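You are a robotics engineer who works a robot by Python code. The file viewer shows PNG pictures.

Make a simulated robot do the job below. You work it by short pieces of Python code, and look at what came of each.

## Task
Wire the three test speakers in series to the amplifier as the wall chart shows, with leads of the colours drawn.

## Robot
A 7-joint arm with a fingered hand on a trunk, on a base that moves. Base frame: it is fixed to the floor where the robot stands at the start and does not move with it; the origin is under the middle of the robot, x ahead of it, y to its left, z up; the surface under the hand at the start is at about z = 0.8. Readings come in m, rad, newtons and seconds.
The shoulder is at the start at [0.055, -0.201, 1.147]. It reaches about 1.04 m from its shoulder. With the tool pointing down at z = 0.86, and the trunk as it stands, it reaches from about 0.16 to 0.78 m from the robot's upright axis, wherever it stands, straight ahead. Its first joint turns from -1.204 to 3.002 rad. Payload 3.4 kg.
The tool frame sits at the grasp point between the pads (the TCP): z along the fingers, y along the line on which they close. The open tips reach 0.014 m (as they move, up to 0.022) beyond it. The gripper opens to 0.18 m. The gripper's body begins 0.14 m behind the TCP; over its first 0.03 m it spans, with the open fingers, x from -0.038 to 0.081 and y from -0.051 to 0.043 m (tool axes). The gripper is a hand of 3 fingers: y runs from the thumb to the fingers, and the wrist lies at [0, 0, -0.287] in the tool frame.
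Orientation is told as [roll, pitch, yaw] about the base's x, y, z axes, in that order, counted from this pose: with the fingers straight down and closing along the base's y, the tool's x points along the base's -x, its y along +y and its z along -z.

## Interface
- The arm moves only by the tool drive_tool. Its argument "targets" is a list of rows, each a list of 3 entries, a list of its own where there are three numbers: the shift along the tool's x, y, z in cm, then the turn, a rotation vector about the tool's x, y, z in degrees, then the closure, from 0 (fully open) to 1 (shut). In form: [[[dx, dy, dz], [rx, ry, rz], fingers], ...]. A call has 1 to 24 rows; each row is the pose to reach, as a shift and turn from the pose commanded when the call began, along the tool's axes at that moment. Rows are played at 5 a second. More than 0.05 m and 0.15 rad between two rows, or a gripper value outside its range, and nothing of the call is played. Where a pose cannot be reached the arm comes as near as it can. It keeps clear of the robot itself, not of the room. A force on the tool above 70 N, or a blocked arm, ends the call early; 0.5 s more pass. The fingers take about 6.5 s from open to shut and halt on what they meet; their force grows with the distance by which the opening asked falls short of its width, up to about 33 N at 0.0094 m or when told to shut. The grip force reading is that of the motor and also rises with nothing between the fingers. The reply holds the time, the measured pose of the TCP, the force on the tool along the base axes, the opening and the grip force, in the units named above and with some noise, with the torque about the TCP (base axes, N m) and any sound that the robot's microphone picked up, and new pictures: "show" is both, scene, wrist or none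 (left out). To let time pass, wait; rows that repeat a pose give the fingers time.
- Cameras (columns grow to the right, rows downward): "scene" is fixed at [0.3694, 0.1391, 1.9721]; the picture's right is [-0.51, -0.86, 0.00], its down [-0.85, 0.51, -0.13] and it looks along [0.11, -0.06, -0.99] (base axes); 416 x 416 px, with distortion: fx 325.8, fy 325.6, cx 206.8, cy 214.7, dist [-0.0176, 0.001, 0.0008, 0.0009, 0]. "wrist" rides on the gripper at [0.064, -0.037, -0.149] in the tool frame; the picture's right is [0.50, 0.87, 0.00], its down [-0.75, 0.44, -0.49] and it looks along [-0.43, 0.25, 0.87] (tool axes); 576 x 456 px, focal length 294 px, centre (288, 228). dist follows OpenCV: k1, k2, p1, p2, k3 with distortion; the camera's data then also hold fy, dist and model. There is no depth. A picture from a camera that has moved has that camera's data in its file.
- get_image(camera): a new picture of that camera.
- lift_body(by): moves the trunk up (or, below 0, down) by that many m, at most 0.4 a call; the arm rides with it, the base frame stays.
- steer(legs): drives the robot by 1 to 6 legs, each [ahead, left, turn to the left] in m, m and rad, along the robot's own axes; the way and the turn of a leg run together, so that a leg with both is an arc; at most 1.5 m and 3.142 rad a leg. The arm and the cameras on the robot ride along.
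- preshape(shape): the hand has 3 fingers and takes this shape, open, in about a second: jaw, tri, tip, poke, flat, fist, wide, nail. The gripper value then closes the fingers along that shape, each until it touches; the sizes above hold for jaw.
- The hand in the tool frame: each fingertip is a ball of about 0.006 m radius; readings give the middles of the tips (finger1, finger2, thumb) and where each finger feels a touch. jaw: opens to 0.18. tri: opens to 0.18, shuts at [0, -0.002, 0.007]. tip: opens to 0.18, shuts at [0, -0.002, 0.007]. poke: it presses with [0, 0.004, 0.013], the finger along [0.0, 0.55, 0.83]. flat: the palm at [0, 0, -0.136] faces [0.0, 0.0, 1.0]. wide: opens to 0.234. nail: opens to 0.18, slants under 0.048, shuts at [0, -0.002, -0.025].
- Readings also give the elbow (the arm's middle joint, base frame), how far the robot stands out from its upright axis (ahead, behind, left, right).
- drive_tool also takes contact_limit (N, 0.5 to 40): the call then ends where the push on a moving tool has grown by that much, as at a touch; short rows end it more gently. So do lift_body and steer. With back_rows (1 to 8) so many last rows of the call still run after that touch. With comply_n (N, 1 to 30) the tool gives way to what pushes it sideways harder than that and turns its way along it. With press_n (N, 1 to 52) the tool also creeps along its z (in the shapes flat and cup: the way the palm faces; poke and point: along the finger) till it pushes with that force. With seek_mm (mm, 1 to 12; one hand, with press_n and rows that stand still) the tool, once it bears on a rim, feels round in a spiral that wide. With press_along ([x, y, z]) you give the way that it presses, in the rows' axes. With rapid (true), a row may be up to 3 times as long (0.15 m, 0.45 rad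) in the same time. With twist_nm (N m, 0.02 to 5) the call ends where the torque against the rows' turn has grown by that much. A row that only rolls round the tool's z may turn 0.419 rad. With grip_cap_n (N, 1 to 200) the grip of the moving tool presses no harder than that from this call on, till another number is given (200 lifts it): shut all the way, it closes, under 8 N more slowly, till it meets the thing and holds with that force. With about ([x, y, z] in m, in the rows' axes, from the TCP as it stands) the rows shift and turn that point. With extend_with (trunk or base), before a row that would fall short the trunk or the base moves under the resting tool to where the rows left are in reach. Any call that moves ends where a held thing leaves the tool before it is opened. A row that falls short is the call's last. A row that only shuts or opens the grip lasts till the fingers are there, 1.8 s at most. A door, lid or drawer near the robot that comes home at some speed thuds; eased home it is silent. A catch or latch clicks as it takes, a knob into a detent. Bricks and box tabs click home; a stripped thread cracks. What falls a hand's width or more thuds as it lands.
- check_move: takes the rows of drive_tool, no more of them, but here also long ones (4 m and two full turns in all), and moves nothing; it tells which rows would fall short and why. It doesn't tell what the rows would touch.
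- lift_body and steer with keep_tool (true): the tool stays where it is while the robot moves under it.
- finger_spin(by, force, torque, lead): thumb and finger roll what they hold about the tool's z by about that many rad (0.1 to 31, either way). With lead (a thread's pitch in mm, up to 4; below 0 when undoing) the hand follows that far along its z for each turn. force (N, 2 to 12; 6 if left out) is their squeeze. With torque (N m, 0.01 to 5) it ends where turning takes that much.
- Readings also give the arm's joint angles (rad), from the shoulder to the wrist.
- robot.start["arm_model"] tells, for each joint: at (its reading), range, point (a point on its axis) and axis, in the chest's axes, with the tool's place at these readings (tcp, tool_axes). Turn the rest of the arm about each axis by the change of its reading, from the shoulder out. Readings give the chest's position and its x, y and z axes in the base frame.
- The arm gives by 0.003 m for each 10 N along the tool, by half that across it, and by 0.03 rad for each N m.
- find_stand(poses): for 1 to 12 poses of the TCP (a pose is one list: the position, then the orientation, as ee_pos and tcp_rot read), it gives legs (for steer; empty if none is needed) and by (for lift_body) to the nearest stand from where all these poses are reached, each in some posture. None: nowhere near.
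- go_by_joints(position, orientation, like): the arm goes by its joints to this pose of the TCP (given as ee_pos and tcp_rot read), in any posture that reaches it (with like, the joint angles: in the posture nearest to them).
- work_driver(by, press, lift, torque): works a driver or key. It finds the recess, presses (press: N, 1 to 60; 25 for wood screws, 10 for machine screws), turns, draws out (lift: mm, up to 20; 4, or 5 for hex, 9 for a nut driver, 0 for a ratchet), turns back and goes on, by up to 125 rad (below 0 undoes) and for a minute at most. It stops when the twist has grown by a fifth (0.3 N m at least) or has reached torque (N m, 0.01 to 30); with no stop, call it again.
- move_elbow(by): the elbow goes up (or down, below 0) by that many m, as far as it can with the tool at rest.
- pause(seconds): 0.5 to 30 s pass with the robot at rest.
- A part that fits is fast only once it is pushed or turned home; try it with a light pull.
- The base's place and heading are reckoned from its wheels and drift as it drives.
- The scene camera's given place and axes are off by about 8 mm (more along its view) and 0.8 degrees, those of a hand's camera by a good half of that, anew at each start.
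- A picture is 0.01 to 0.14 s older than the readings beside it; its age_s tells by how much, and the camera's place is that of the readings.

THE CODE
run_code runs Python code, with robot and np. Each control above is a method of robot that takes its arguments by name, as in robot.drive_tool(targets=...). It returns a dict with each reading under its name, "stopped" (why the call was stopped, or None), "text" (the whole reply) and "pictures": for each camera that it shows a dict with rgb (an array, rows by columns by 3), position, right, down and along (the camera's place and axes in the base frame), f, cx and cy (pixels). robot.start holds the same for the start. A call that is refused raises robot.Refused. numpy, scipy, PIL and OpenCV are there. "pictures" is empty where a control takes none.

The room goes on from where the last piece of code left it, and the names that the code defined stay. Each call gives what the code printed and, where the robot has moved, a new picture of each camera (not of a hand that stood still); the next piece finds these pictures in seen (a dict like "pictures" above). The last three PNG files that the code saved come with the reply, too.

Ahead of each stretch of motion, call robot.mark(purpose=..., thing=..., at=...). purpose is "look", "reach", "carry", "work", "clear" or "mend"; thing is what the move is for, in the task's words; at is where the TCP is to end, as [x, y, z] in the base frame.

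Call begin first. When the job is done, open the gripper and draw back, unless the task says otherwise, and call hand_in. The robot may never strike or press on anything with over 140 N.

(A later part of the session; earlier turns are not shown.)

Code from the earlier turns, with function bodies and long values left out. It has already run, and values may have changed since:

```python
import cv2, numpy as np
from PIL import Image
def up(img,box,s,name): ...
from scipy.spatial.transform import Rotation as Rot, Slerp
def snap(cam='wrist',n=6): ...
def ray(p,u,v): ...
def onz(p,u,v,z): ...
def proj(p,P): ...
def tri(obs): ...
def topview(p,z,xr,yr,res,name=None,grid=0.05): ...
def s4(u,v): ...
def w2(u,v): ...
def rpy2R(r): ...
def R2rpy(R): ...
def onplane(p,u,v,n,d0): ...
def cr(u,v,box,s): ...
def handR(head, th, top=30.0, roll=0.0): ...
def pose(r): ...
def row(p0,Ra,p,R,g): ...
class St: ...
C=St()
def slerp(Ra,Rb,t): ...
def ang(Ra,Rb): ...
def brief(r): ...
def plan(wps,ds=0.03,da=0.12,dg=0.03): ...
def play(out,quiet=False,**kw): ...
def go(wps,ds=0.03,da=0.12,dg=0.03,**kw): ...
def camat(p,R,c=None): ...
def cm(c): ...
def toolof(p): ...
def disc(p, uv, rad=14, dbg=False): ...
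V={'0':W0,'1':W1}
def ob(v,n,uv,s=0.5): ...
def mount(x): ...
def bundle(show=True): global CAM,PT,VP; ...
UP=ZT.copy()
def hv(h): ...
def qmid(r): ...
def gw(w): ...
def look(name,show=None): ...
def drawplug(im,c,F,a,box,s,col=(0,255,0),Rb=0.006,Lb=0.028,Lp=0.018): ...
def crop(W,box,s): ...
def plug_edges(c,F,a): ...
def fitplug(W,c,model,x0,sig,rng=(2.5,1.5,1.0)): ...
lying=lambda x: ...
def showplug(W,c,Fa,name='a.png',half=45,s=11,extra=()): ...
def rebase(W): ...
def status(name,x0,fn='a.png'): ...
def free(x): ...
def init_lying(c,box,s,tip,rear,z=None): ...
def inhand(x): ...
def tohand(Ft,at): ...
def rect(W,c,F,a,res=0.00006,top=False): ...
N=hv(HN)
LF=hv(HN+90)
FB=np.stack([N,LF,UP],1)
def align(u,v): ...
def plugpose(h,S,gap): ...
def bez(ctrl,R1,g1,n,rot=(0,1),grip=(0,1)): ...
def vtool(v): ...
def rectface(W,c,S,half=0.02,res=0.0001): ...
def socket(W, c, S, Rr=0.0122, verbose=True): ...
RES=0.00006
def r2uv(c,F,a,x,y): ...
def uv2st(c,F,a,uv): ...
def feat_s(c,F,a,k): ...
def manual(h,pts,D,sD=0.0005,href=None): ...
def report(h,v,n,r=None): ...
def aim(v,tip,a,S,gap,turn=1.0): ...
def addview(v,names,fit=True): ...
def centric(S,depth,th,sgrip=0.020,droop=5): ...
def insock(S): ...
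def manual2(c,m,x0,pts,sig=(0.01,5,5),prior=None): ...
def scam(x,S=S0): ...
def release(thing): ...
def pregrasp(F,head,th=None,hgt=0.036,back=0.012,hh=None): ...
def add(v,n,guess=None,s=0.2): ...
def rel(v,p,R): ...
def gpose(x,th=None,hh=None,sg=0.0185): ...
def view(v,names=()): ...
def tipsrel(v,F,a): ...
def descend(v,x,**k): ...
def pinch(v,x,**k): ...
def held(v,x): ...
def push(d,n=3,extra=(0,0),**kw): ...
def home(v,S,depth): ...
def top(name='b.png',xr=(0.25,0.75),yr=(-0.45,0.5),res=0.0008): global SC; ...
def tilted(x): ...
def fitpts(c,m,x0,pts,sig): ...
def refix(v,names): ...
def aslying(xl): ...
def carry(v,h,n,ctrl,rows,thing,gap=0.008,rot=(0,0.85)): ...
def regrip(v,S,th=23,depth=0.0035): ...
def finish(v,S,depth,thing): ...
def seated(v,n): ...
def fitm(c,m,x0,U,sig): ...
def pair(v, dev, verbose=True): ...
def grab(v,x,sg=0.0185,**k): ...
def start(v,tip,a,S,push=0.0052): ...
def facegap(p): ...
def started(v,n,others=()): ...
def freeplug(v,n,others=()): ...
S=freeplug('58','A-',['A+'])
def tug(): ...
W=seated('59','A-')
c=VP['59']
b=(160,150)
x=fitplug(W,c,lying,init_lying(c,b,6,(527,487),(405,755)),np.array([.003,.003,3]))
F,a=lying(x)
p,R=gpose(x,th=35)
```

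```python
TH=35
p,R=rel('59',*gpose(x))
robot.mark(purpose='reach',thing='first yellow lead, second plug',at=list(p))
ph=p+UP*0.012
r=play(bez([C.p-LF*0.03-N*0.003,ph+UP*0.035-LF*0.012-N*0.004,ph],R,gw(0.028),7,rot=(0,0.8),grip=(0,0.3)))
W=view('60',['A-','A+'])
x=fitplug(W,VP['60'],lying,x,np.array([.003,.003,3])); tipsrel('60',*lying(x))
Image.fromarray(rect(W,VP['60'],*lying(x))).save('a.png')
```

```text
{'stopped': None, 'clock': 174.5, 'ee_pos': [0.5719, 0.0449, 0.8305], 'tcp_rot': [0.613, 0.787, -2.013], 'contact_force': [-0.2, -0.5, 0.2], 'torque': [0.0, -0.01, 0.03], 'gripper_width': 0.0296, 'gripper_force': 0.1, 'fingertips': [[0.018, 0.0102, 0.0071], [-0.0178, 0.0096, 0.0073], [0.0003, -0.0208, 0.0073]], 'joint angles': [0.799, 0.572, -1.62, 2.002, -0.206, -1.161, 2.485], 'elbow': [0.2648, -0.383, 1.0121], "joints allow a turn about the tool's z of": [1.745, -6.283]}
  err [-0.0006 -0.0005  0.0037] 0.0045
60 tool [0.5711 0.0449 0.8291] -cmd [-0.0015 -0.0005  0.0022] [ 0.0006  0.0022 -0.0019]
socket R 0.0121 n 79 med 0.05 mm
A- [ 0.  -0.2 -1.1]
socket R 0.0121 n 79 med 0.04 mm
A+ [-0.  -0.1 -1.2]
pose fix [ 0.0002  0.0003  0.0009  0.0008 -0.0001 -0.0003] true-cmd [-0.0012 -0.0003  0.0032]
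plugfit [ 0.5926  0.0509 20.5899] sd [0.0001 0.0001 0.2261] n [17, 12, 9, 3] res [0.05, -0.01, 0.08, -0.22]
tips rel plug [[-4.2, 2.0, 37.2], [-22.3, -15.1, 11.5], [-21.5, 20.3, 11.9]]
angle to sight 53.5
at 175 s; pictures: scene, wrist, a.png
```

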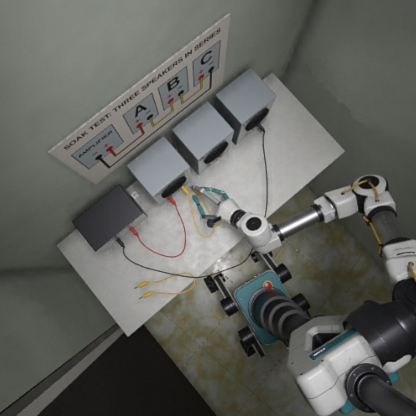

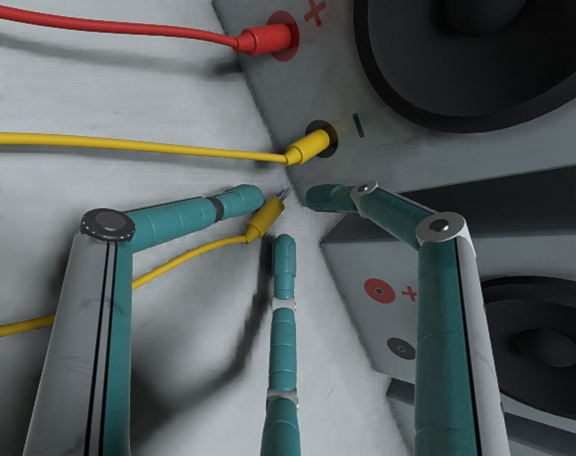

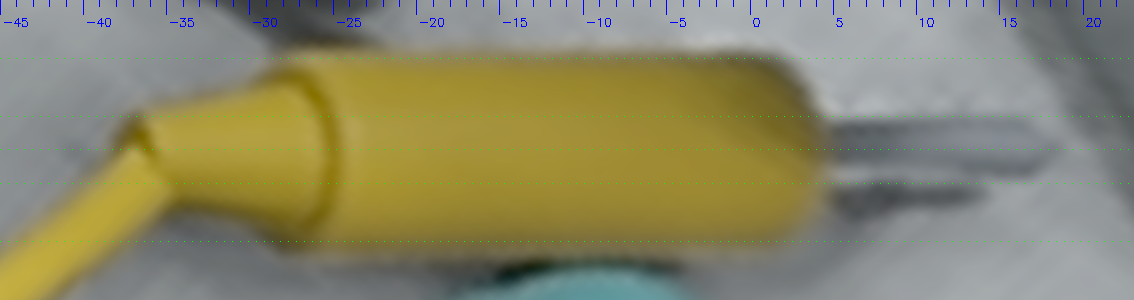

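```python
r=grab('60',x)
W=view('61',['A-','B+'])
x2=fitplug(W,VP['61'],lying,x,np.array([.002,.002,2])); tipsrel('61',*lying(x2)); h,D=held('61',x2)
Image.fromarray(rect(W,CAM,*inhand(h))).save('a.png')
```

```text
{'stopped': None, 'clock': 176.9, 'ee_pos': [0.5742, 0.0436, 0.8151], 'tcp_rot': [0.622, 0.794, -1.99], 'contact_force': [-0.3, 1.2, 6.3], 'mean force': [0.25, 1.26, 5.9], 'torque': [0.1, -0.02, 0.02], 'gripper_width': 0.0151, 'gripper_force': 6.7, 'fingertips': [[0.005, 0.0034, 0.0052], [-0.008, 0.0062, 0.0054], [0.0004, -0.0135, 0.006]], 'touch': [[0.0011, 0.0003, 0.0068], [-0.0054, 0.0021, 0.0068], [-0.0027, -0.0117, 0.0102]], 'joint angles': [0.792, 0.579, -1.637, 1.958, -0.237, -1.101, 2.508], 'elbow': [0.2652, -0.3849, 1.0136], "joints allow a turn about the tool's z of": [1.745, -6.283]}
  err [-0.0005 -0.0004  0.0033] 0.0058
61 tool [0.5741 0.0429 0.8153] -cmd [-0.0007 -0.0011  0.0035] [ 0.0036 -0.0004 -0.0006]
socket R 0.0121 n 60 med 0.05 mm
A- [-0.  -1.3 -0.3]
socket R 0.0120 n 49 med 0.06 mm
B+ [ 0.  -1.8 -0.5]
pose fix [ 0.0003  0.0012  0.0001 -0.0007 -0.0001  0.0008] true-cmd [-0.0004  0.0001  0.0036]
plugfit [ 0.5925  0.0528 22.9129] sd [0.0001 0.0001 0.4929] n [4, 12, 7, 2] res [0.05, -0.13, 0.14, -0.41]
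tips rel plug [[-12.5, -1.7, 11.8], [-18.3, -10.4, 3.6], [-18.4, 10.9, 1.1]]
h [ 0.0034 -0.0017  0.0221 34.8297 -2.1844] D 0.17793459062071326
angle to sight 51.7
at 177 s; pictures: scene, wrist, a.png
```

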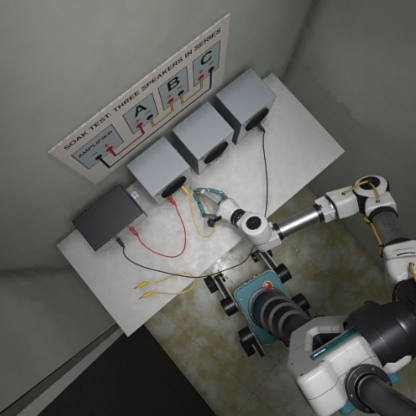

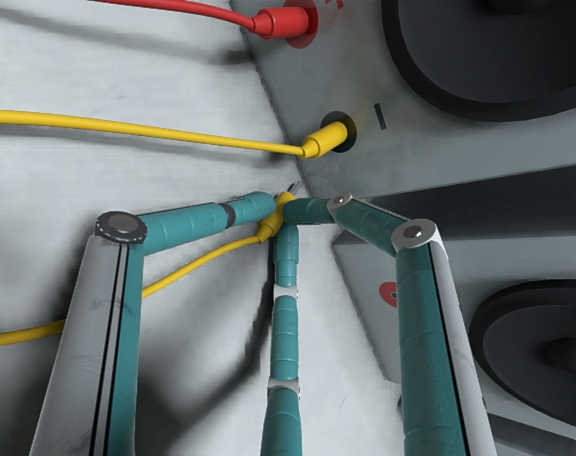

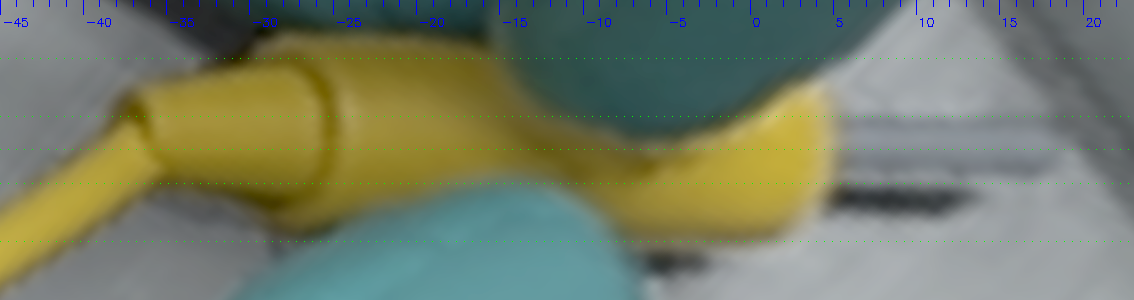

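```python
def carry(v,h,n,ctrl,rows,thing,gap=0.007,rot=(0,0.85)):
    p1,R1=rel(v,*plugpose(h,PT[n],gap)); p1=p1+UP*0.0003*max(0,C.last.get('mean force',[0,0,0])[2])
    ps=C.p.copy(); lift=plan([(ps+UP*0.004,None,None,1),(ps+UP*0.009,None,None,1)])
    C.p=lift[-1][0]; out=lift+bez(ctrl(C.p,p1)+[p1],R1,None,rows,rot=rot); C.p=ps
    t=robot.check_move(targets=[row(C.p,C.R,*o) for o in out])['text']; assert t.startswith('every'),t
    robot.mark(purpose='carry',thing=thing,at=list(p1))
    return play(out)
r=carry('61',h,'B+',lambda p0,p1:[p0-LF*0.025+UP*0.018-N*0.003,p1-N*0.012+LF*0.01],10,'first yellow lead, second plug to speaker B +')
W=view('62',['B+','B-']); PT['B+'],PT['B-']=pair('62','B'); report(h,'62','B+')
Image.fromarray(rect(W,CAM,*inhand(h))).save('a.png')
```

```text
{'stopped': None, 'clock': 179.7, 'ee_pos': [0.5898, -0.0448, 0.8459], 'tcp_rot': [0.628, 0.789, -2.215], 'contact_force': [-0.2, 0.9, -0.8], 'torque': [0.0, 0.03, 0.02], 'gripper_width': 0.0163, 'gripper_force': 3.6, 'fingertips': [[0.0081, 0.0041, 0.0049], [-0.0106, 0.0049, 0.0071], [0.0003, -0.0134, 0.0057]], 'touch': [None, [-0.0085, 0.001, 0.0069], [-0.0031, -0.0097, 0.0076]], 'joint angles': [0.784, 0.674, -1.564, 2.063, -0.209, -1.29, 2.571], 'elbow': [0.2516, -0.4131, 1.0252], "joints allow a turn about the tool's z of": [1.745, -6.283]}
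  err [ 0.     -0.0003 -0.0016] 0.0032
62 tool [ 0.5891 -0.0443  0.8462] -cmd [-0.0007  0.0002 -0.0013] [ 0.0002 -0.0027  0.    ]
socket R 0.0121 n 87 med 0.06 mm
B+ [ 0.  -1.1 -1.6]
socket R 0.0122 n 90 med 0.07 mm
B- [ 0.  -1.4 -1.7]
pose fix [ 0.0007  0.0008  0.0009 -0.0003 -0.0003  0.0003] true-cmd [ 0.      0.001  -0.0005]
62 B shift [ 0.3 -0.2 -0.2] res [-0.  0.  0. -0.]
socket R 0.0120 n 87 med 0.07 mm
tip-socket (in,left,up) mm [-6.7  0.9 -2. ] axis yaw,pitch [0.  0.1]
fingers rel plug [[-10.9, -0.4, 14.5], [-18.5, -10.5, 0.5], [-18.7, 10.8, 1.0]]
angle to sight 51.7
at 180 s; pictures: scene, wrist, a.png
```

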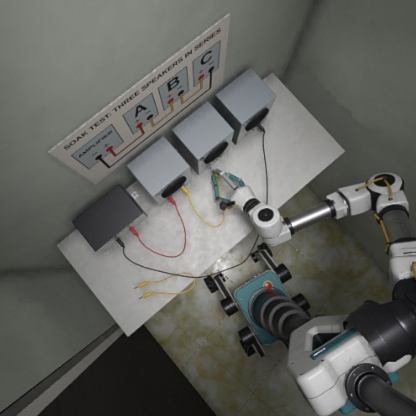

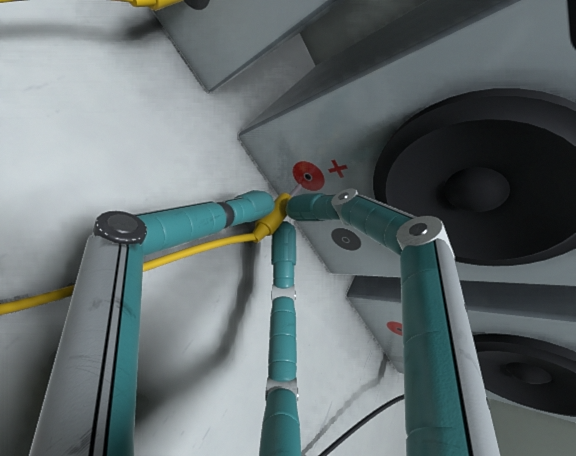

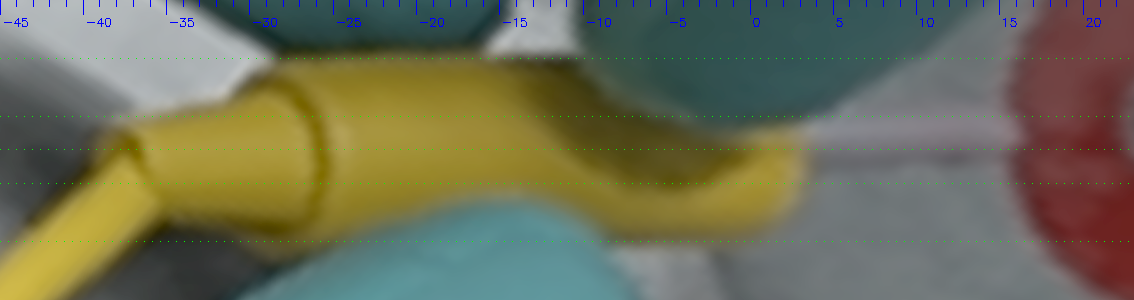

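```python
h=manual(h,[('c',140,168),('e',530,55),('e',290,62),('e',660,246),('e',750,240),('c',900,137),('crease',324,162),('boot',143,166),('front',808,145),('tip',1030,132)],D)
def mouth(v,v2,n,others,thing):
    tip,a,S=report(h,v,n); p1,R1=aim(v,tip,a,S,0.0018)
    robot.mark(purpose='work',thing=thing,at=list(p1+N*0.02))
    r=go([(p1,R1,None,3)],quiet=True); print(r['stopped'],r['gripper_force'],r['gripper_width'],r.get('touch'))
    W=view(v2,[n,*others]); pair(v2,n[0]); report(h,v2,n)
    Image.fromarray(np.vstack([rect(V[u],CAM,*inhand(h)) for u in (v,v2)])).save('a.png')
mouth('62','63','B+',['B-'],'yellow plug into speaker B +')
```

```text
h [ 0.0029 -0.0011  0.0218 35.6633  0.104 ] res [-0.1 -0.8  0.1 -0.1 -0.7  0.2 -0.2  0.2  0.   0.   0.1  0.1  0.4]
socket R 0.0120 n 87 med 0.07 mm
tip-socket (in,left,up) mm [-7.3 -0.4 -2.1] axis yaw,pitch [-2.3  0.9]
fingers rel plug [[-10.1, -0.6, 14.9], [-17.5, -10.6, 0.8], [-18.5, 10.7, 1.9]]
None 3.2 0.0176 [None, [-0.0073, 0.0011, 0.0072], [-0.0032, -0.0106, 0.0074]]
63 tool [ 0.5958 -0.0436  0.8497] -cmd [ 0.0003  0.001  -0.0005] [-0.0019 -0.001  -0.0002]
socket R 0.0119 n 65 med 0.08 mm
B+ [ 0.  -0.2 -0.2]
socket R 0.0120 n 90 med 0.08 mm
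B- [-0.  -0.2 -0.3]
pose fix [-0.0001  0.0002  0.0002 -0.0004 -0.0001  0.0001] true-cmd [ 0.0002  0.0012 -0.0003]
63 B shift [ 0.1 -0.1 -0.1] res [-0.03  0.02  0.03 -0.02]
socket R 0.0120 n 66 med 0.08 mm
tip-socket (in,left,up) mm [-1.6  0.2  0.1] axis yaw,pitch [-0.  -0.1]
fingers rel plug [[-10.1, -0.6, 14.9], [-17.7, -10.2, 2.1], [-18.6, 12.1, 0.8]]
angle to sight 51.6
angle to sight 51.6
at 181 s; pictures: scene, wrist, a.png
```

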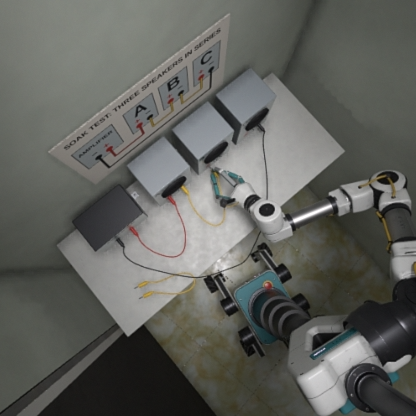

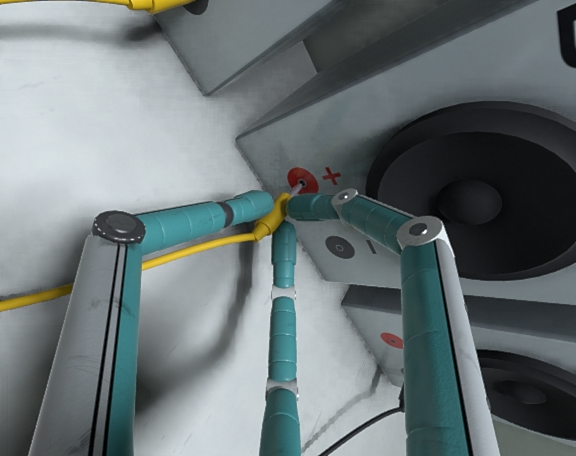

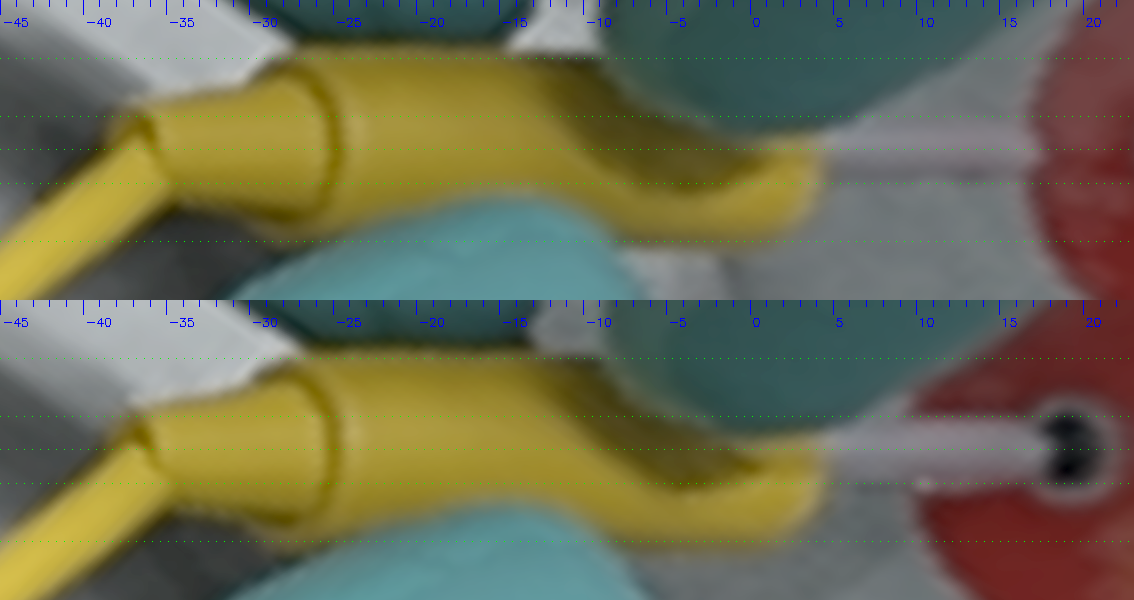

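```python
h=manual(h,[('c',148,154),('e',560,53),('e',700,251),('c',980,152),('crease',337,152),('front',828,155),('tip',1053,152)],D)
tip,a,S=report(h,'63','B+')
r=start('63',tip,a,S,0.0068)
S=started('64','B+',['B-'])
```

```text
h [ 0.0029 -0.0012  0.0218 36.0071  0.121 ] res [ 0.1 -0.1 -0.4  0.2 -0.2  0.3 -0.2 -0.   0.1  0. ]
socket R 0.0120 n 66 med 0.08 mm
tip-socket (in,left,up) mm [-1.6  0.4  0.3] axis yaw,pitch [-0.   0.2]
fingers rel plug [[-10.0, -0.8, 14.9], [-17.7, -10.4, 2.1], [-18.6, 11.9, 0.8]]
corr [ 0.6 -0.4 -0.3]
None force [-2.8948 -0.3168 -0.1   ] grip 4.9 0.018 None [0.2524, -0.421, 1.0351]
64 tool [ 0.6033 -0.0438  0.8499] -cmd [-0.0006 -0.0003 -0.0001] [-0.0015  0.0008 -0.0008]
socket R 0.0120 n 54 med 0.07 mm
B+ [ 0.  -1.5 -1. ]
socket R 0.0121 n 90 med 0.09 mm
B- [ 0.  -2.1 -1.1]
pose fix [ 0.0008  0.0011  0.     -0.0001 -0.0001  0.0007] true-cmd [ 0.0001  0.0008 -0.0001]
socket R 0.0119 n 53 med 0.08 mm
tip-socket (in,left,up) mm [ 6.7 -0.4  0.2] axis yaw,pitch [-0.   0.1]
fingers rel plug [[-10.0, -0.8, 14.9], [-17.7, -8.8, 2.5], [-18.6, 11.9, 0.8]]
angle to sight 51.9
angle to sight 52.6
expect crease at 336
at 183 s; pictures: scene, wrist, a.png
```

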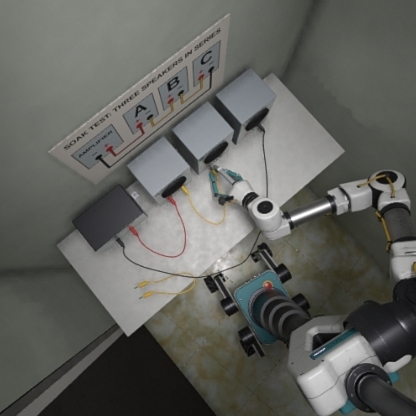

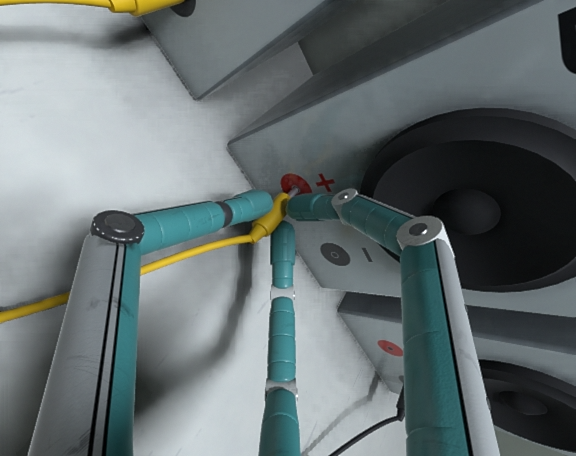

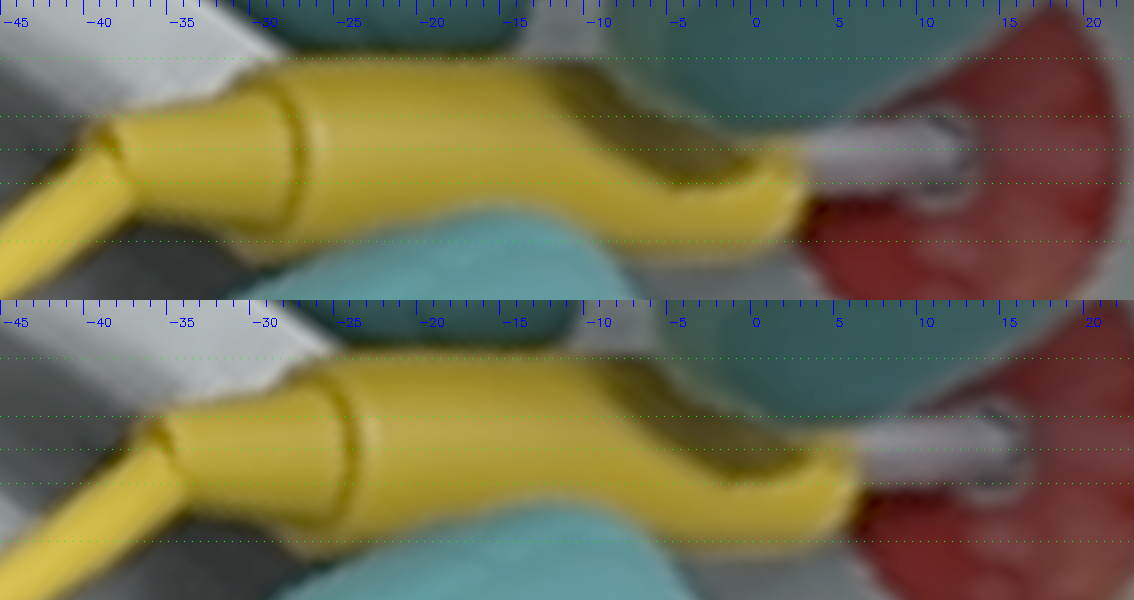

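```python
def isyellow(v,S):
    F,a=insock(S)([0.004,0,2]); ok=True
    for s in (-0.005,-0.015,-0.025):
        u,w=np.round(proj(VP[v],F+a*s)).astype(int); q=V[v]['rgb'][w,u].astype(float); ok&=q[0]>1.8*q[2] and q[1]>1.5*q[2]
    return ok
r=regrip('63',S,23,0.005)
S=freeplug('65','B+',['B-']); import shutil; shutil.copy('a.png','c.png')
if isyellow('65',S):
    ok=finish('65',S,0.005,'yellow plug in speaker B +')
    W=seated('66','B+')
```

```text
None [0.2181, -0.4225, 1.0047] [0.667, 0.689, -1.546, 1.936, -0.565, -1.129, 2.709] None
65 tool [ 0.5969 -0.0433  0.8409] -cmd [ 0.001   0.0004 -0.0003] [ 0.001  -0.0037 -0.0006]
socket R 0.0120 n 53 med 0.06 mm
B+ [ 0.  -0.  -0.9]
socket R 0.0121 n 90 med 0.07 mm
B- [-0.  -0.2 -0.9]
pose fix [ 0.0004 -0.      0.0007 -0.0001 -0.0002  0.0001] true-cmd [0.0014 0.0003 0.0003]
socket R 0.0120 n 53 med 0.06 mm
tips rel plug [[-9.2, -1.5, 16.1], [-21.1, -16.6, -7.0], [-20.9, 15.1, -7.8]]
expect crease at 365 front 860
angle to sight 41.1
grip centre [-31.   -1.   -0.5]
force [ 0.0868 -0.0858  0.19  ] grip 14.6 [[0.0082, 0.0042, 0.0052], [-0.0086, 0.005, 0.0056], [0.0006, -0.0108, 0.0068]] [[0.0058, 0.0027, 0.0075], [-0.0061, 0.0017, 0.0067], [0.0002, -0.0081, 0.005]]
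None force [-15.0457  -2.3181   5.01  ] grip 13.9 0.0167 heard None elbow [0.2234, -0.4167, 1.0035]
NOT SURE HOME
66 tool [ 0.6056 -0.0412  0.8421] -cmd [-0.0083 -0.0017  0.0001] [-0.0002 -0.0029 -0.0006]
socket R 0.0120 n 53 med 0.06 mm
B+ [ 0.  -1.1 -1.5]
pose fix [ 0.0008  0.0008  0.0009  0.     -0.0002  0.0001] true-cmd [-0.0075 -0.0009  0.001 ]
angle to sight 39.0
at 190 s; pictures: scene, wrist, c.png, a.png, b.png
```

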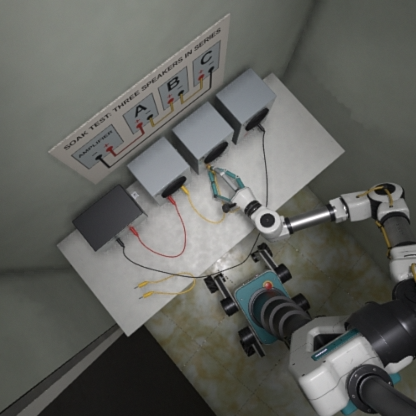

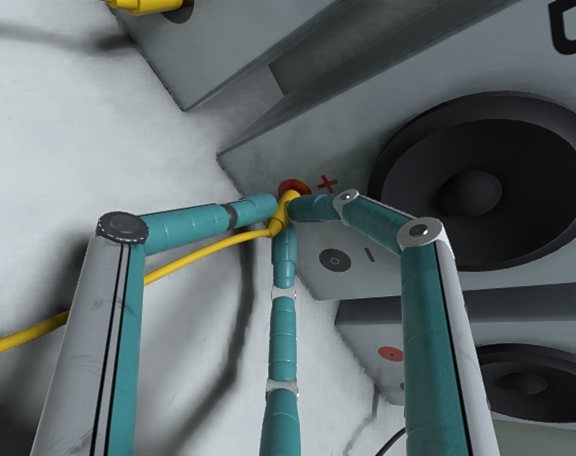

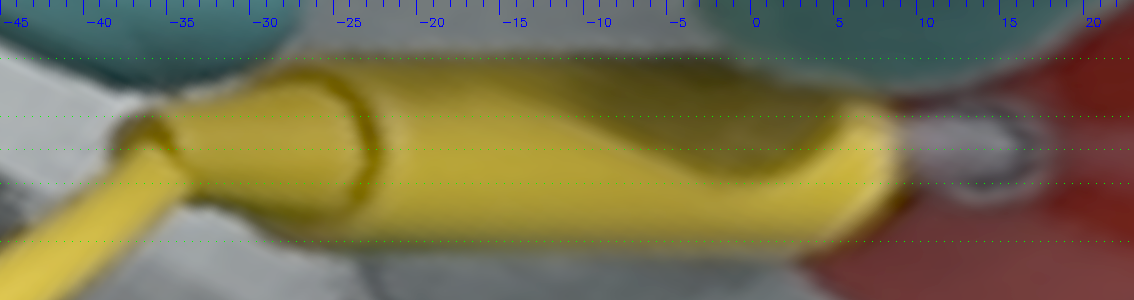

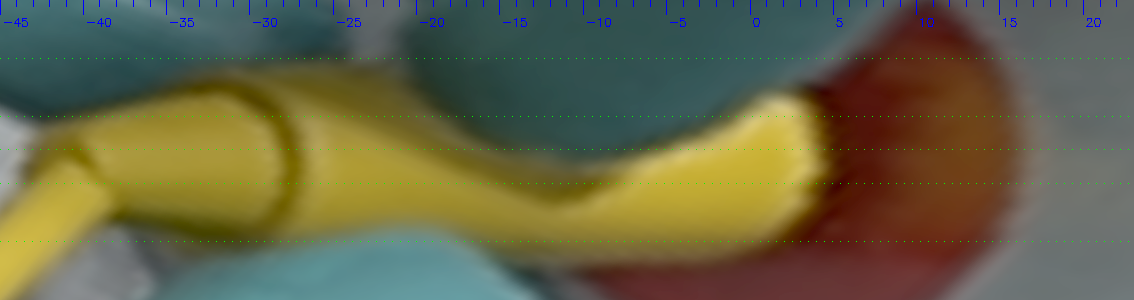

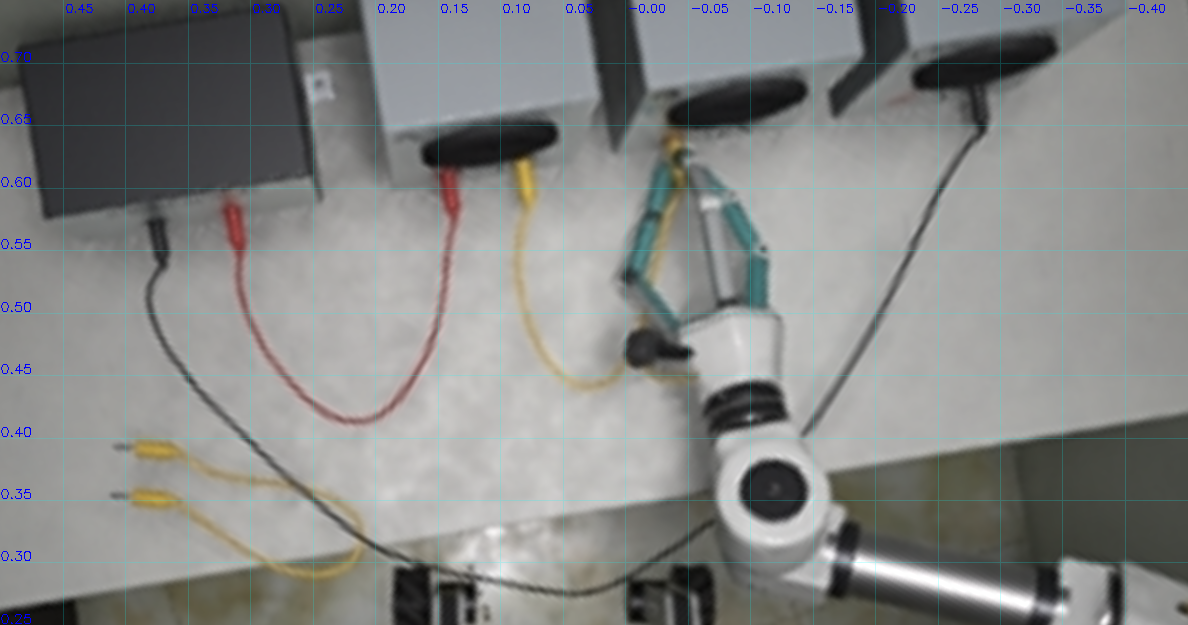

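```python
r=push(0.002,2,extra=(-0.001,0.002),grip_cap_n=20)
W=view('67',['B+','B-']); Image.fromarray(rect(W,VP['67'],*insock(PT['B+'])([0.018,0,0]))).save('a.png')
```

```text
None force [-10.0544  -0.7162   2.3   ] grip 20.0 0.0167 heard snap elbow [0.2249, -0.4129, 1.0037]
67 tool [ 0.611  -0.0414  0.8425] -cmd [-0.0051 -0.0013 -0.0015] [-0.0006 -0.0035  0.0001]
socket R 0.0120 n 45 med 0.06 mm
B+ [ 0. -1. -1.]
socket R 0.0121 n 90 med 0.09 mm
B- [-0.  -1.2 -1.1]
pose fix [ 0.0004  0.0008  0.0007 -0.0002 -0.0001  0.0001] true-cmd [-0.0047 -0.0005 -0.0008]
angle to sight 39.8
at 190 s; pictures: scene, wrist, a.png
```

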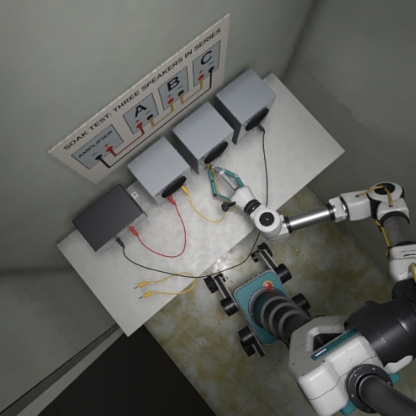

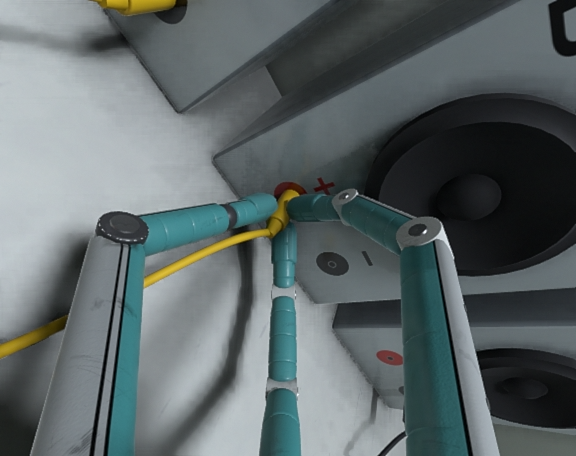

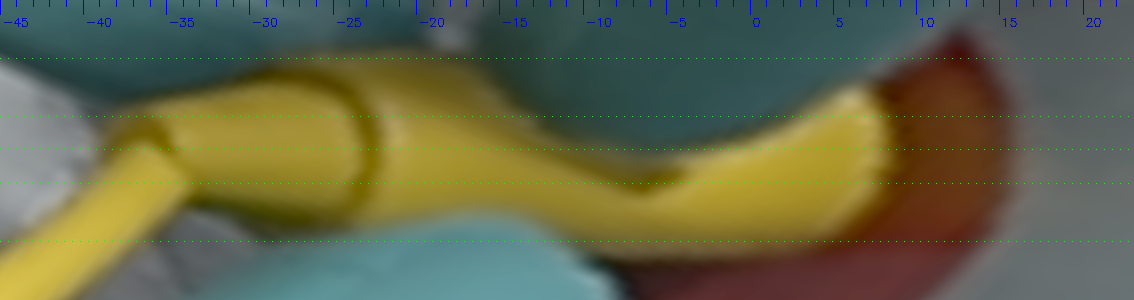

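```python
f=tug(); assert f>1
r=release('yellow plug in speaker B +')
W=seated('68','B+')
c=VP['1']; x=fitplug(V['1'],c,lying,init_lying(c,(0,0),2,(682,144),(637,154)),np.array([.003,.003,3]))
TH=36
p,R=rel('68',*gpose(x))
robot.mark(purpose='reach',thing='second yellow lead, first plug',at=list(p))
ph=p+UP*0.028
out=bez([C.p+[-0.07,0.06,0.025],ph+[0.02,-0.04,0.07],ph],R,gw(0.032),18,rot=(0.03,0.9))
t=robot.check_move(targets=[row(C.p,C.R,*o) for o in out])['text']; assert t.startswith('every'),t
r=play(out)
W=view('69'); print([(n,proj(VP['69'],PT[n])) for n in ('M+','M-')])
showplug(W,VP['69'],[lying(x)],'c.png',half=60,s=8)
```

```text
pull [ 1.8684  1.3749 -1.18  ] None
{'stopped': None, 'clock': 193.6, 'ee_pos': [0.589, -0.0459, 0.8785], 'tcp_rot': [0.871, 0.925, -1.999], 'contact_force': [-0.1, 0.0, -0.4], 'torque': [0.02, -0.02, -0.05], 'gripper_width': 0.0351, 'gripper_force': 0.1, 'fingertips': [[0.02, 0.0109, 0.0061], [-0.0188, 0.0109, 0.007], [0.0009, -0.0235, 0.0064]], 'joint angles': [0.696, 0.717, -1.541, 2.051, -0.51, -1.197, 2.648], 'elbow': [0.2208, -0.4308, 1.0135], "joints allow a turn about the tool's z of": [1.745, -6.283]}
  err [ 0.0012 -0.0009 -0.0005] 0.0078
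68 tool [ 0.5876 -0.0448  0.8787] -cmd [-0.0001  0.0002 -0.0003] [-0.0011 -0.0046 -0.0017]
socket R 0.0121 n 60 med 0.06 mm
B+ [-0.   0.1 -0.2]
pose fix [ 0.0001 -0.0001  0.0001 -0.     -0.0001 -0.    ] true-cmd [-0.      0.0001 -0.0002]
angle to sight 41.9
plugfit [ 0.3502  0.3919 83.9627] sd [0.0001 0.0002 0.3347] n [26, 12, 9, 3] res [-0.14, 0.2, 0.08, -0.15]
{'stopped': None, 'clock': 198.5, 'ee_pos': [0.3496, 0.3725, 0.8425], 'tcp_rot': [0.593, 0.78, -0.905], 'contact_force': [0.7, -0.2, -0.2], 'torque': [-0.01, 0.03, -0.02], 'gripper_width': 0.0329, 'gripper_force': 0.1, 'fingertips': [[0.0187, 0.0108, 0.0074], [-0.0197, 0.0116, 0.0065], [0.0005, -0.0219, 0.0068]], 'joint angles': [1.117, 0.113, -1.939, 1.855, 0.288, -0.562, 1.927], 'elbow': [0.3643, -0.2154, 1.0685], "joints allow a turn about the tool's z of": [2.269, -6.283]}
  err [ 0.0015  0.0008 -0.0007] 0.0058
69 tool [0.3497 0.3712 0.8436] -cmd [ 0.0016 -0.0005  0.0004] [0.0033 0.0029 0.0006]
pose fix [0. 0. 0. 0. 0. 0.] true-cmd [ 0.0016 -0.0005  0.0004]
[('M+', array([395.6375, 458.688 ])), ('M-', array([409.0382, 383.7334]))]
c.png box [201 143 321 263] scale 8
at 198 s; pictures: scene, wrist, a.png, b.png, c.png
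```

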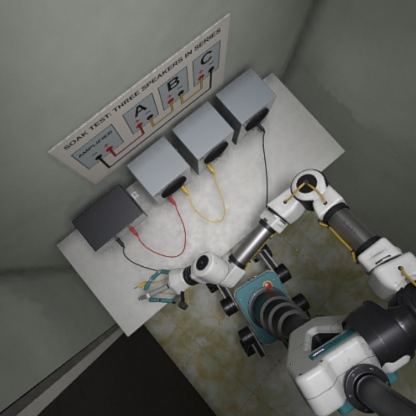

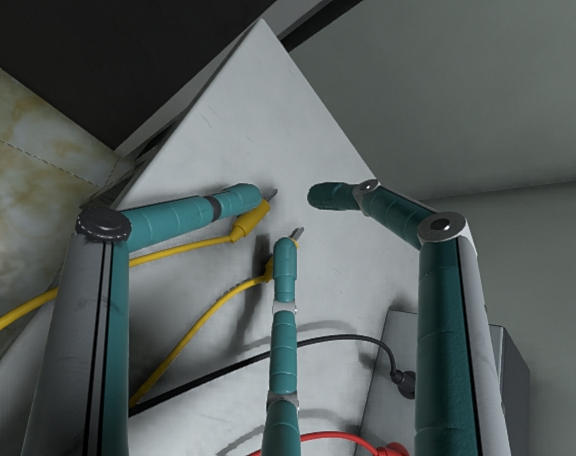

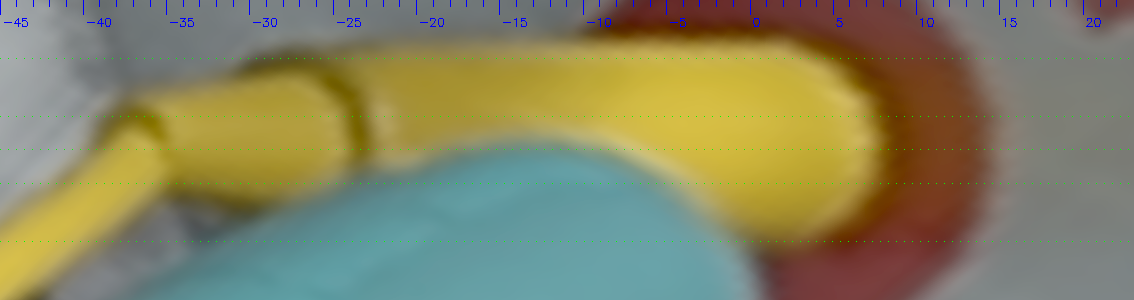

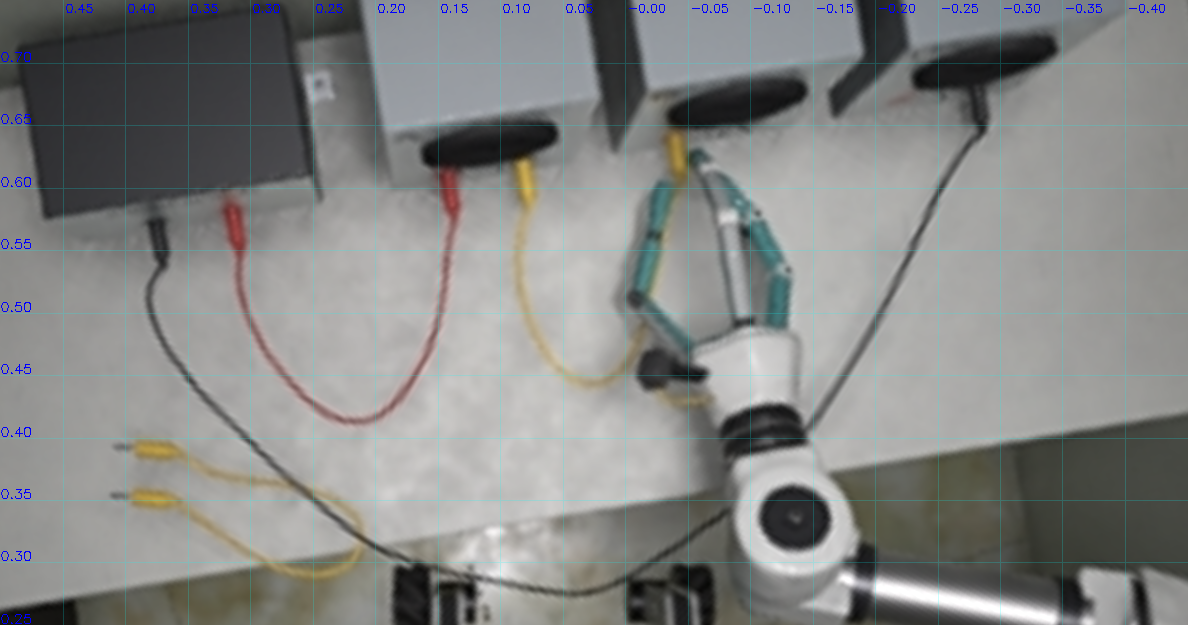

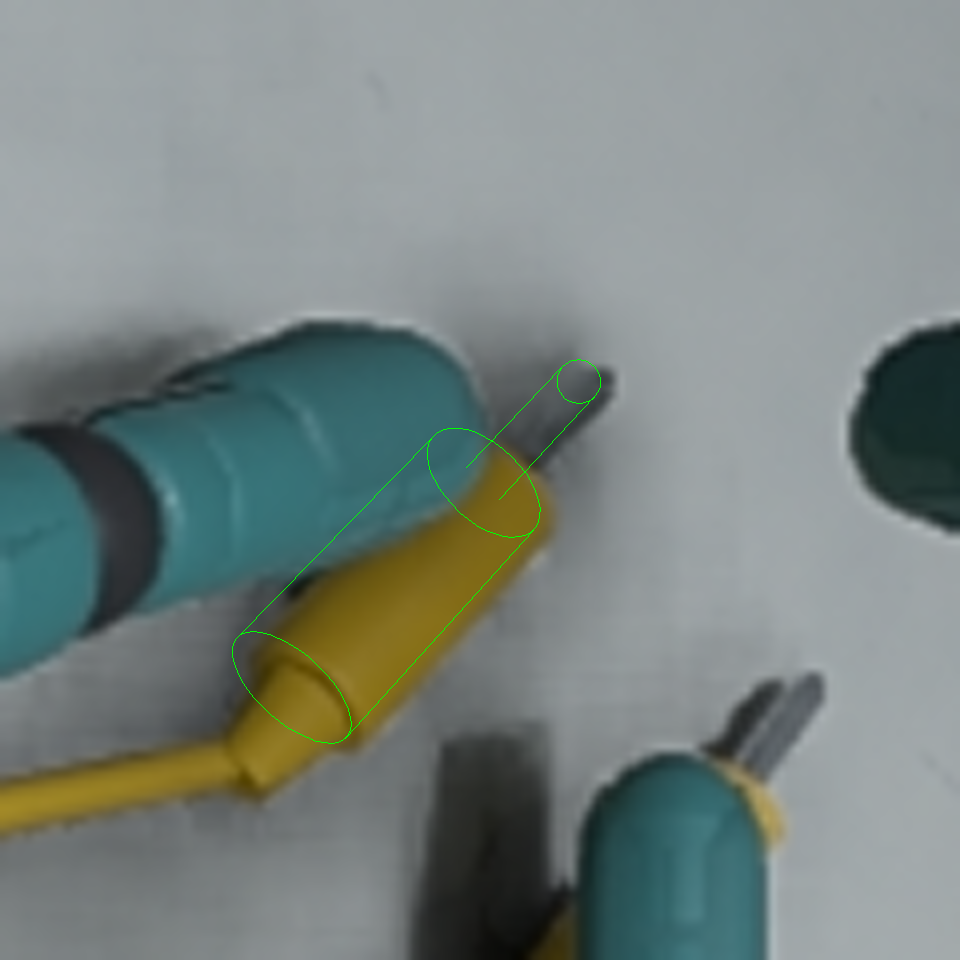

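```python
c=VP['69']; b=(201,143)
x=fitplug(W,c,lying,init_lying(c,b,8,(595,387),(307,705)),np.array([.002,.002,2]))
r=grab('69',x)
W=view('70')
x2=fitplug(W,VP['70'],lying,x,np.array([.002,.002,2]),rng=(4,2.5,1.5,1)); tipsrel('70',*lying(x2)); h,D=held('70',x2)
Image.fromarray(rect(W,CAM,*inhand(h))).save('a.png')
# length of this cord from the first picture
pts=[(610,635),(560,490),(500,370),(430,255),(350,170),(270,115),(190,100),(125,125),(95,190),(100,265),(140,355),(220,445),(320,530),(420,615),(480,690),(510,765)]
Q=np.array([onz(VP['0'],*cr(u,v,(230,55),7),0.803) for u,v in pts]); print('cord',np.linalg.norm(np.diff(Q,axis=0),axis=1).sum())
```

```text
plugfit [ 0.3518  0.3927 84.7306] sd [0.0001 0.0001 0.2585] n [16, 11, 6, 3] res [-0.14, 0.13, 0.13, -0.21]
{'stopped': None, 'clock': 201.1, 'ee_pos': [0.3468, 0.3732, 0.8158], 'tcp_rot': [0.602, 0.773, -0.89], 'contact_force': [-0.4, 0.3, 4.1], 'mean force': [-0.08, 0.01, 4.24], 'torque': [0.03, 0.03, 0.01], 'gripper_width': 0.015, 'gripper_force': 6.1, 'fingertips': [[0.0052, 0.0026, 0.0052], [-0.0085, 0.0068, 0.0058], [0.0002, -0.0115, 0.0063]], 'touch': [[0.0033, 0.0013, 0.01], [-0.0069, 0.0027, 0.0065], [-0.0027, -0.0102, 0.0077]], 'joint angles': [1.07, 0.11, -1.958, 1.794, 0.243, -0.518, 1.915], 'elbow': [0.3537, -0.2125, 1.0533], "joints allow a turn about the tool's z of": [2.443, -6.283]}
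  err [-0.0015  0.0001  0.0012] 0.0028
70 tool [0.3468 0.3716 0.8145] -cmd [-0.0016 -0.0015 -0.0001] [ 0.001   0.0012 -0.0015]
pose fix [0. 0. 0. 0. 0. 0.] true-cmd [-0.0016 -0.0015 -0.0001]
plugfit [ 0.3529  0.3929 88.6624] sd [0.0001 0.0014 0.5712] n [3, 6, 0, 3] res [0.11, -0.01, None, -0.01]
tips rel plug [[-13.8, 5.4, 10.5], [-19.8, -4.7, 2.3], [-18.9, 15.5, 0.6]]
h [ 0.0057  0.0041  0.0228 36.131  -4.0565] D 0.1807068084691267
angle to sight 53.7
cord 0.3515580763484166
at 201 s; pictures: scene, wrist, a.png
```

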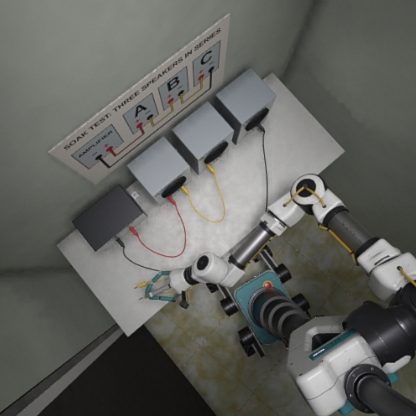

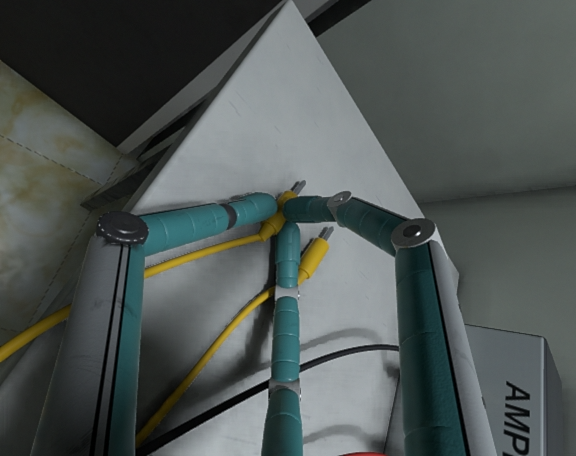

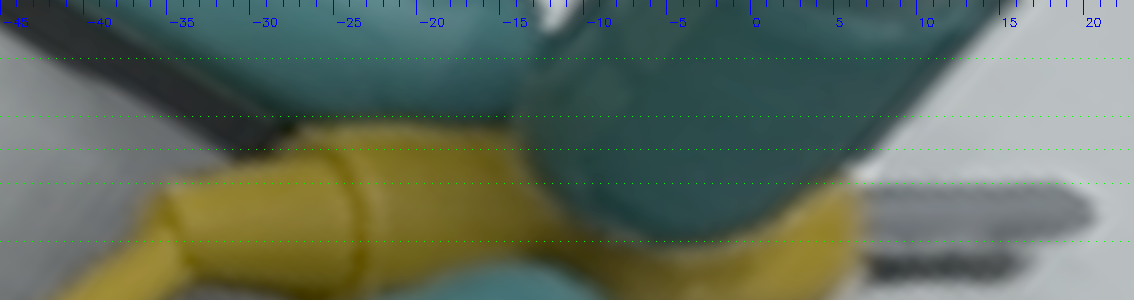

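```python
D=0.178
h=manual(h,[('c',175,228),('c',362,224),('c',1000,213),('crease',362,224),('front',868,218),('tip',1096,212)],D)
ps=C.p.copy(); lift=plan([(ps+UP*0.004,None,None,1),(ps+UP*0.009,None,None,1)])
C.p=lift[-1][0]; Rz=lambda d:Rot.from_euler('z',d,degrees=True).as_matrix()
out=lift+bez([C.p+[0.0,0.02,0.06],np.array([0.39,0.41,1.06])],Rz(-8)@C.R,None,11); C.p=ps
t=robot.check_move(targets=[row(C.p,C.R,*o) for o in out]+[row(C.p,C.R,(0.44,0.36,1.27),Rz(-25)@C.R,C.g),row(C.p,C.R,(0.55,0.1,1.28),Rz(-55)@C.R,C.g),row(C.p,C.R,(0.61,-0.12,1.25),Rz(-75)@C.R,C.g),row(C.p,C.R,(0.5,-0.17,1.0),Rz(-75)@C.R,C.g)])['text']; print(t); assert t.startswith('every')
robot.mark(purpose='carry',thing='second yellow lead, first plug to speaker C +',at=[0.62,-0.222,0.848])
r=play(out)
W=view('71'); Image.fromarray(np.vstack([rect(V[v],CAM,*inhand(h)) for v in ('70','71')])).save('a.png')
```

```text
h [ 0.0061 -0.001   0.0219 36.8718 -3.2911] res [ 0.1 -0.1  0.  -0.8  1.4 -0.7 -0.2  0.1  0.1]
would fall short: row 17 (row 17: joint 4, 6 at its end (1 is at the shoulder); short by 0.181 m and 0.0 rad; the last pose is in reach with the trunk moved by 0.05 m; with extend_with the robot looks for a place from which the rows are in reach)
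fingertips at the last pose, as now bent (base frame): [[0.507, -0.169, 1.003], [0.504, -0.18, 0.995], [0.499, -0.16, 0.993]]
Traceback (most recent call last):
  File "code92", line 7, in <module>
    t=robot.check_move(targets=[row(C.p,C.R,*o) for o in out]+[row(C.p,C.R,(0.44,0.36,1.27),Rz(-25)@C.R,C.g),row(C.p,C.R,(0.55,0.1,1.28),Rz(-55)@C.R,C.g),row(C.p,C.R,(0.61,-0.12,1.25),Rz(-75)@C.R,C.g),row(C.p,C.R,(0.5,-0.17,1.0),Rz(-75)@C.R,C.g)])['text']; print(t); assert t.startswith('every')
                                                                                                                                                                                                                                                                                  ~~~~~~~~~~~~^^^^^^^^^
AssertionError
at 201 s; pictures: scene, wrist
```

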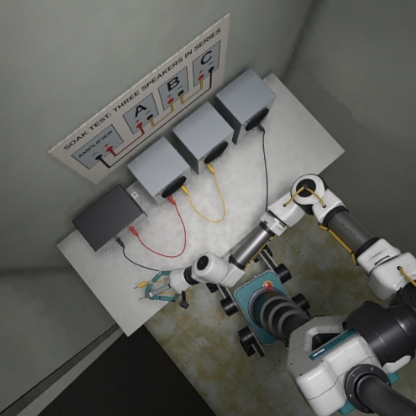

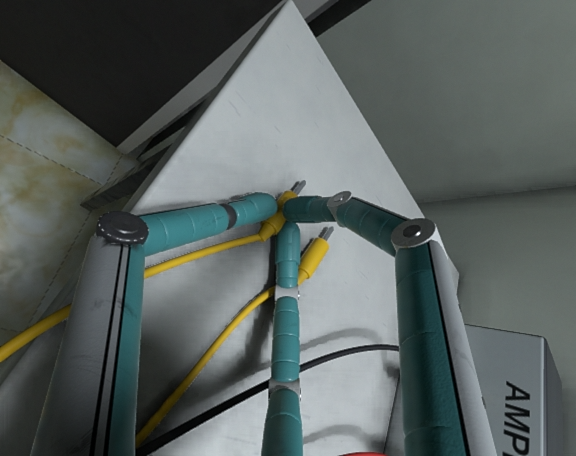

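```python
Rp=C.R.copy(); Hd=lambda d:Rz(d-84.7)@Rp
W2_=[((0.44,0.36,1.27),62),((0.55,0.12,1.28),45),((0.63,-0.067,1.25),35),((0.63,-0.067,1.2),35),((0.56,-0.12,1.05),35),((0.56,-0.2,0.92),20),((0.62,-0.222,0.848),8)]
t=robot.check_move(targets=[row(C.p,C.R,*o) for o in out]+[row(C.p,C.R,p,Hd(d),C.g) for p,d in W2_])['text']; print(t); assert t.startswith('every')
robot.mark(purpose='carry',thing='second yellow lead, first plug to speaker C +',at=[0.62,-0.222,0.848])
r=play(out)
W=view('71'); Image.fromarray(np.vstack([rect(V[v],CAM,*inhand(h)) for v in ('70','71')])).save('a.png')
```

```text
every row is in reach
fingertips at the last pose, as now bent (base frame): [[0.627, -0.222, 0.851], [0.624, -0.232, 0.843], [0.62, -0.212, 0.841]]
{'stopped': None, 'clock': 204.3, 'ee_pos': [0.3901, 0.4089, 1.0569], 'tcp_rot': [0.599, 0.774, -1.024], 'contact_force': [-0.1, 0.2, 0.8], 'torque': [0.0, -0.03, -0.01], 'gripper_width': 0.0136, 'gripper_force': 5.9, 'fingertips': [[0.0041, 0.002, 0.005], [-0.0068, 0.006, 0.006], [0.0002, -0.0115, 0.0063]], 'touch': [[-0.0011, 0.0004, 0.0084], [-0.006, 0.0013, 0.0071], [-0.0025, -0.0094, 0.007]], 'joint angles': [1.494, 0.01, -1.702, 2.002, 0.677, -0.826, 2.032], 'elbow': [0.4117, -0.1735, 1.2161], "joints allow a turn about the tool's z of": [1.92, -6.283]}
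  err [ 0.0001 -0.0011 -0.0031] 0.0064
71 tool [0.3884 0.4093 1.0574] -cmd [-0.0016 -0.0007 -0.0026] [0.0025 0.004  0.0063]
pose fix [0. 0. 0. 0. 0. 0.] true-cmd [-0.0016 -0.0007 -0.0026]
angle to sight 53.4
angle to sight 53.4
at 204 s; pictures: scene, wrist, a.png
```

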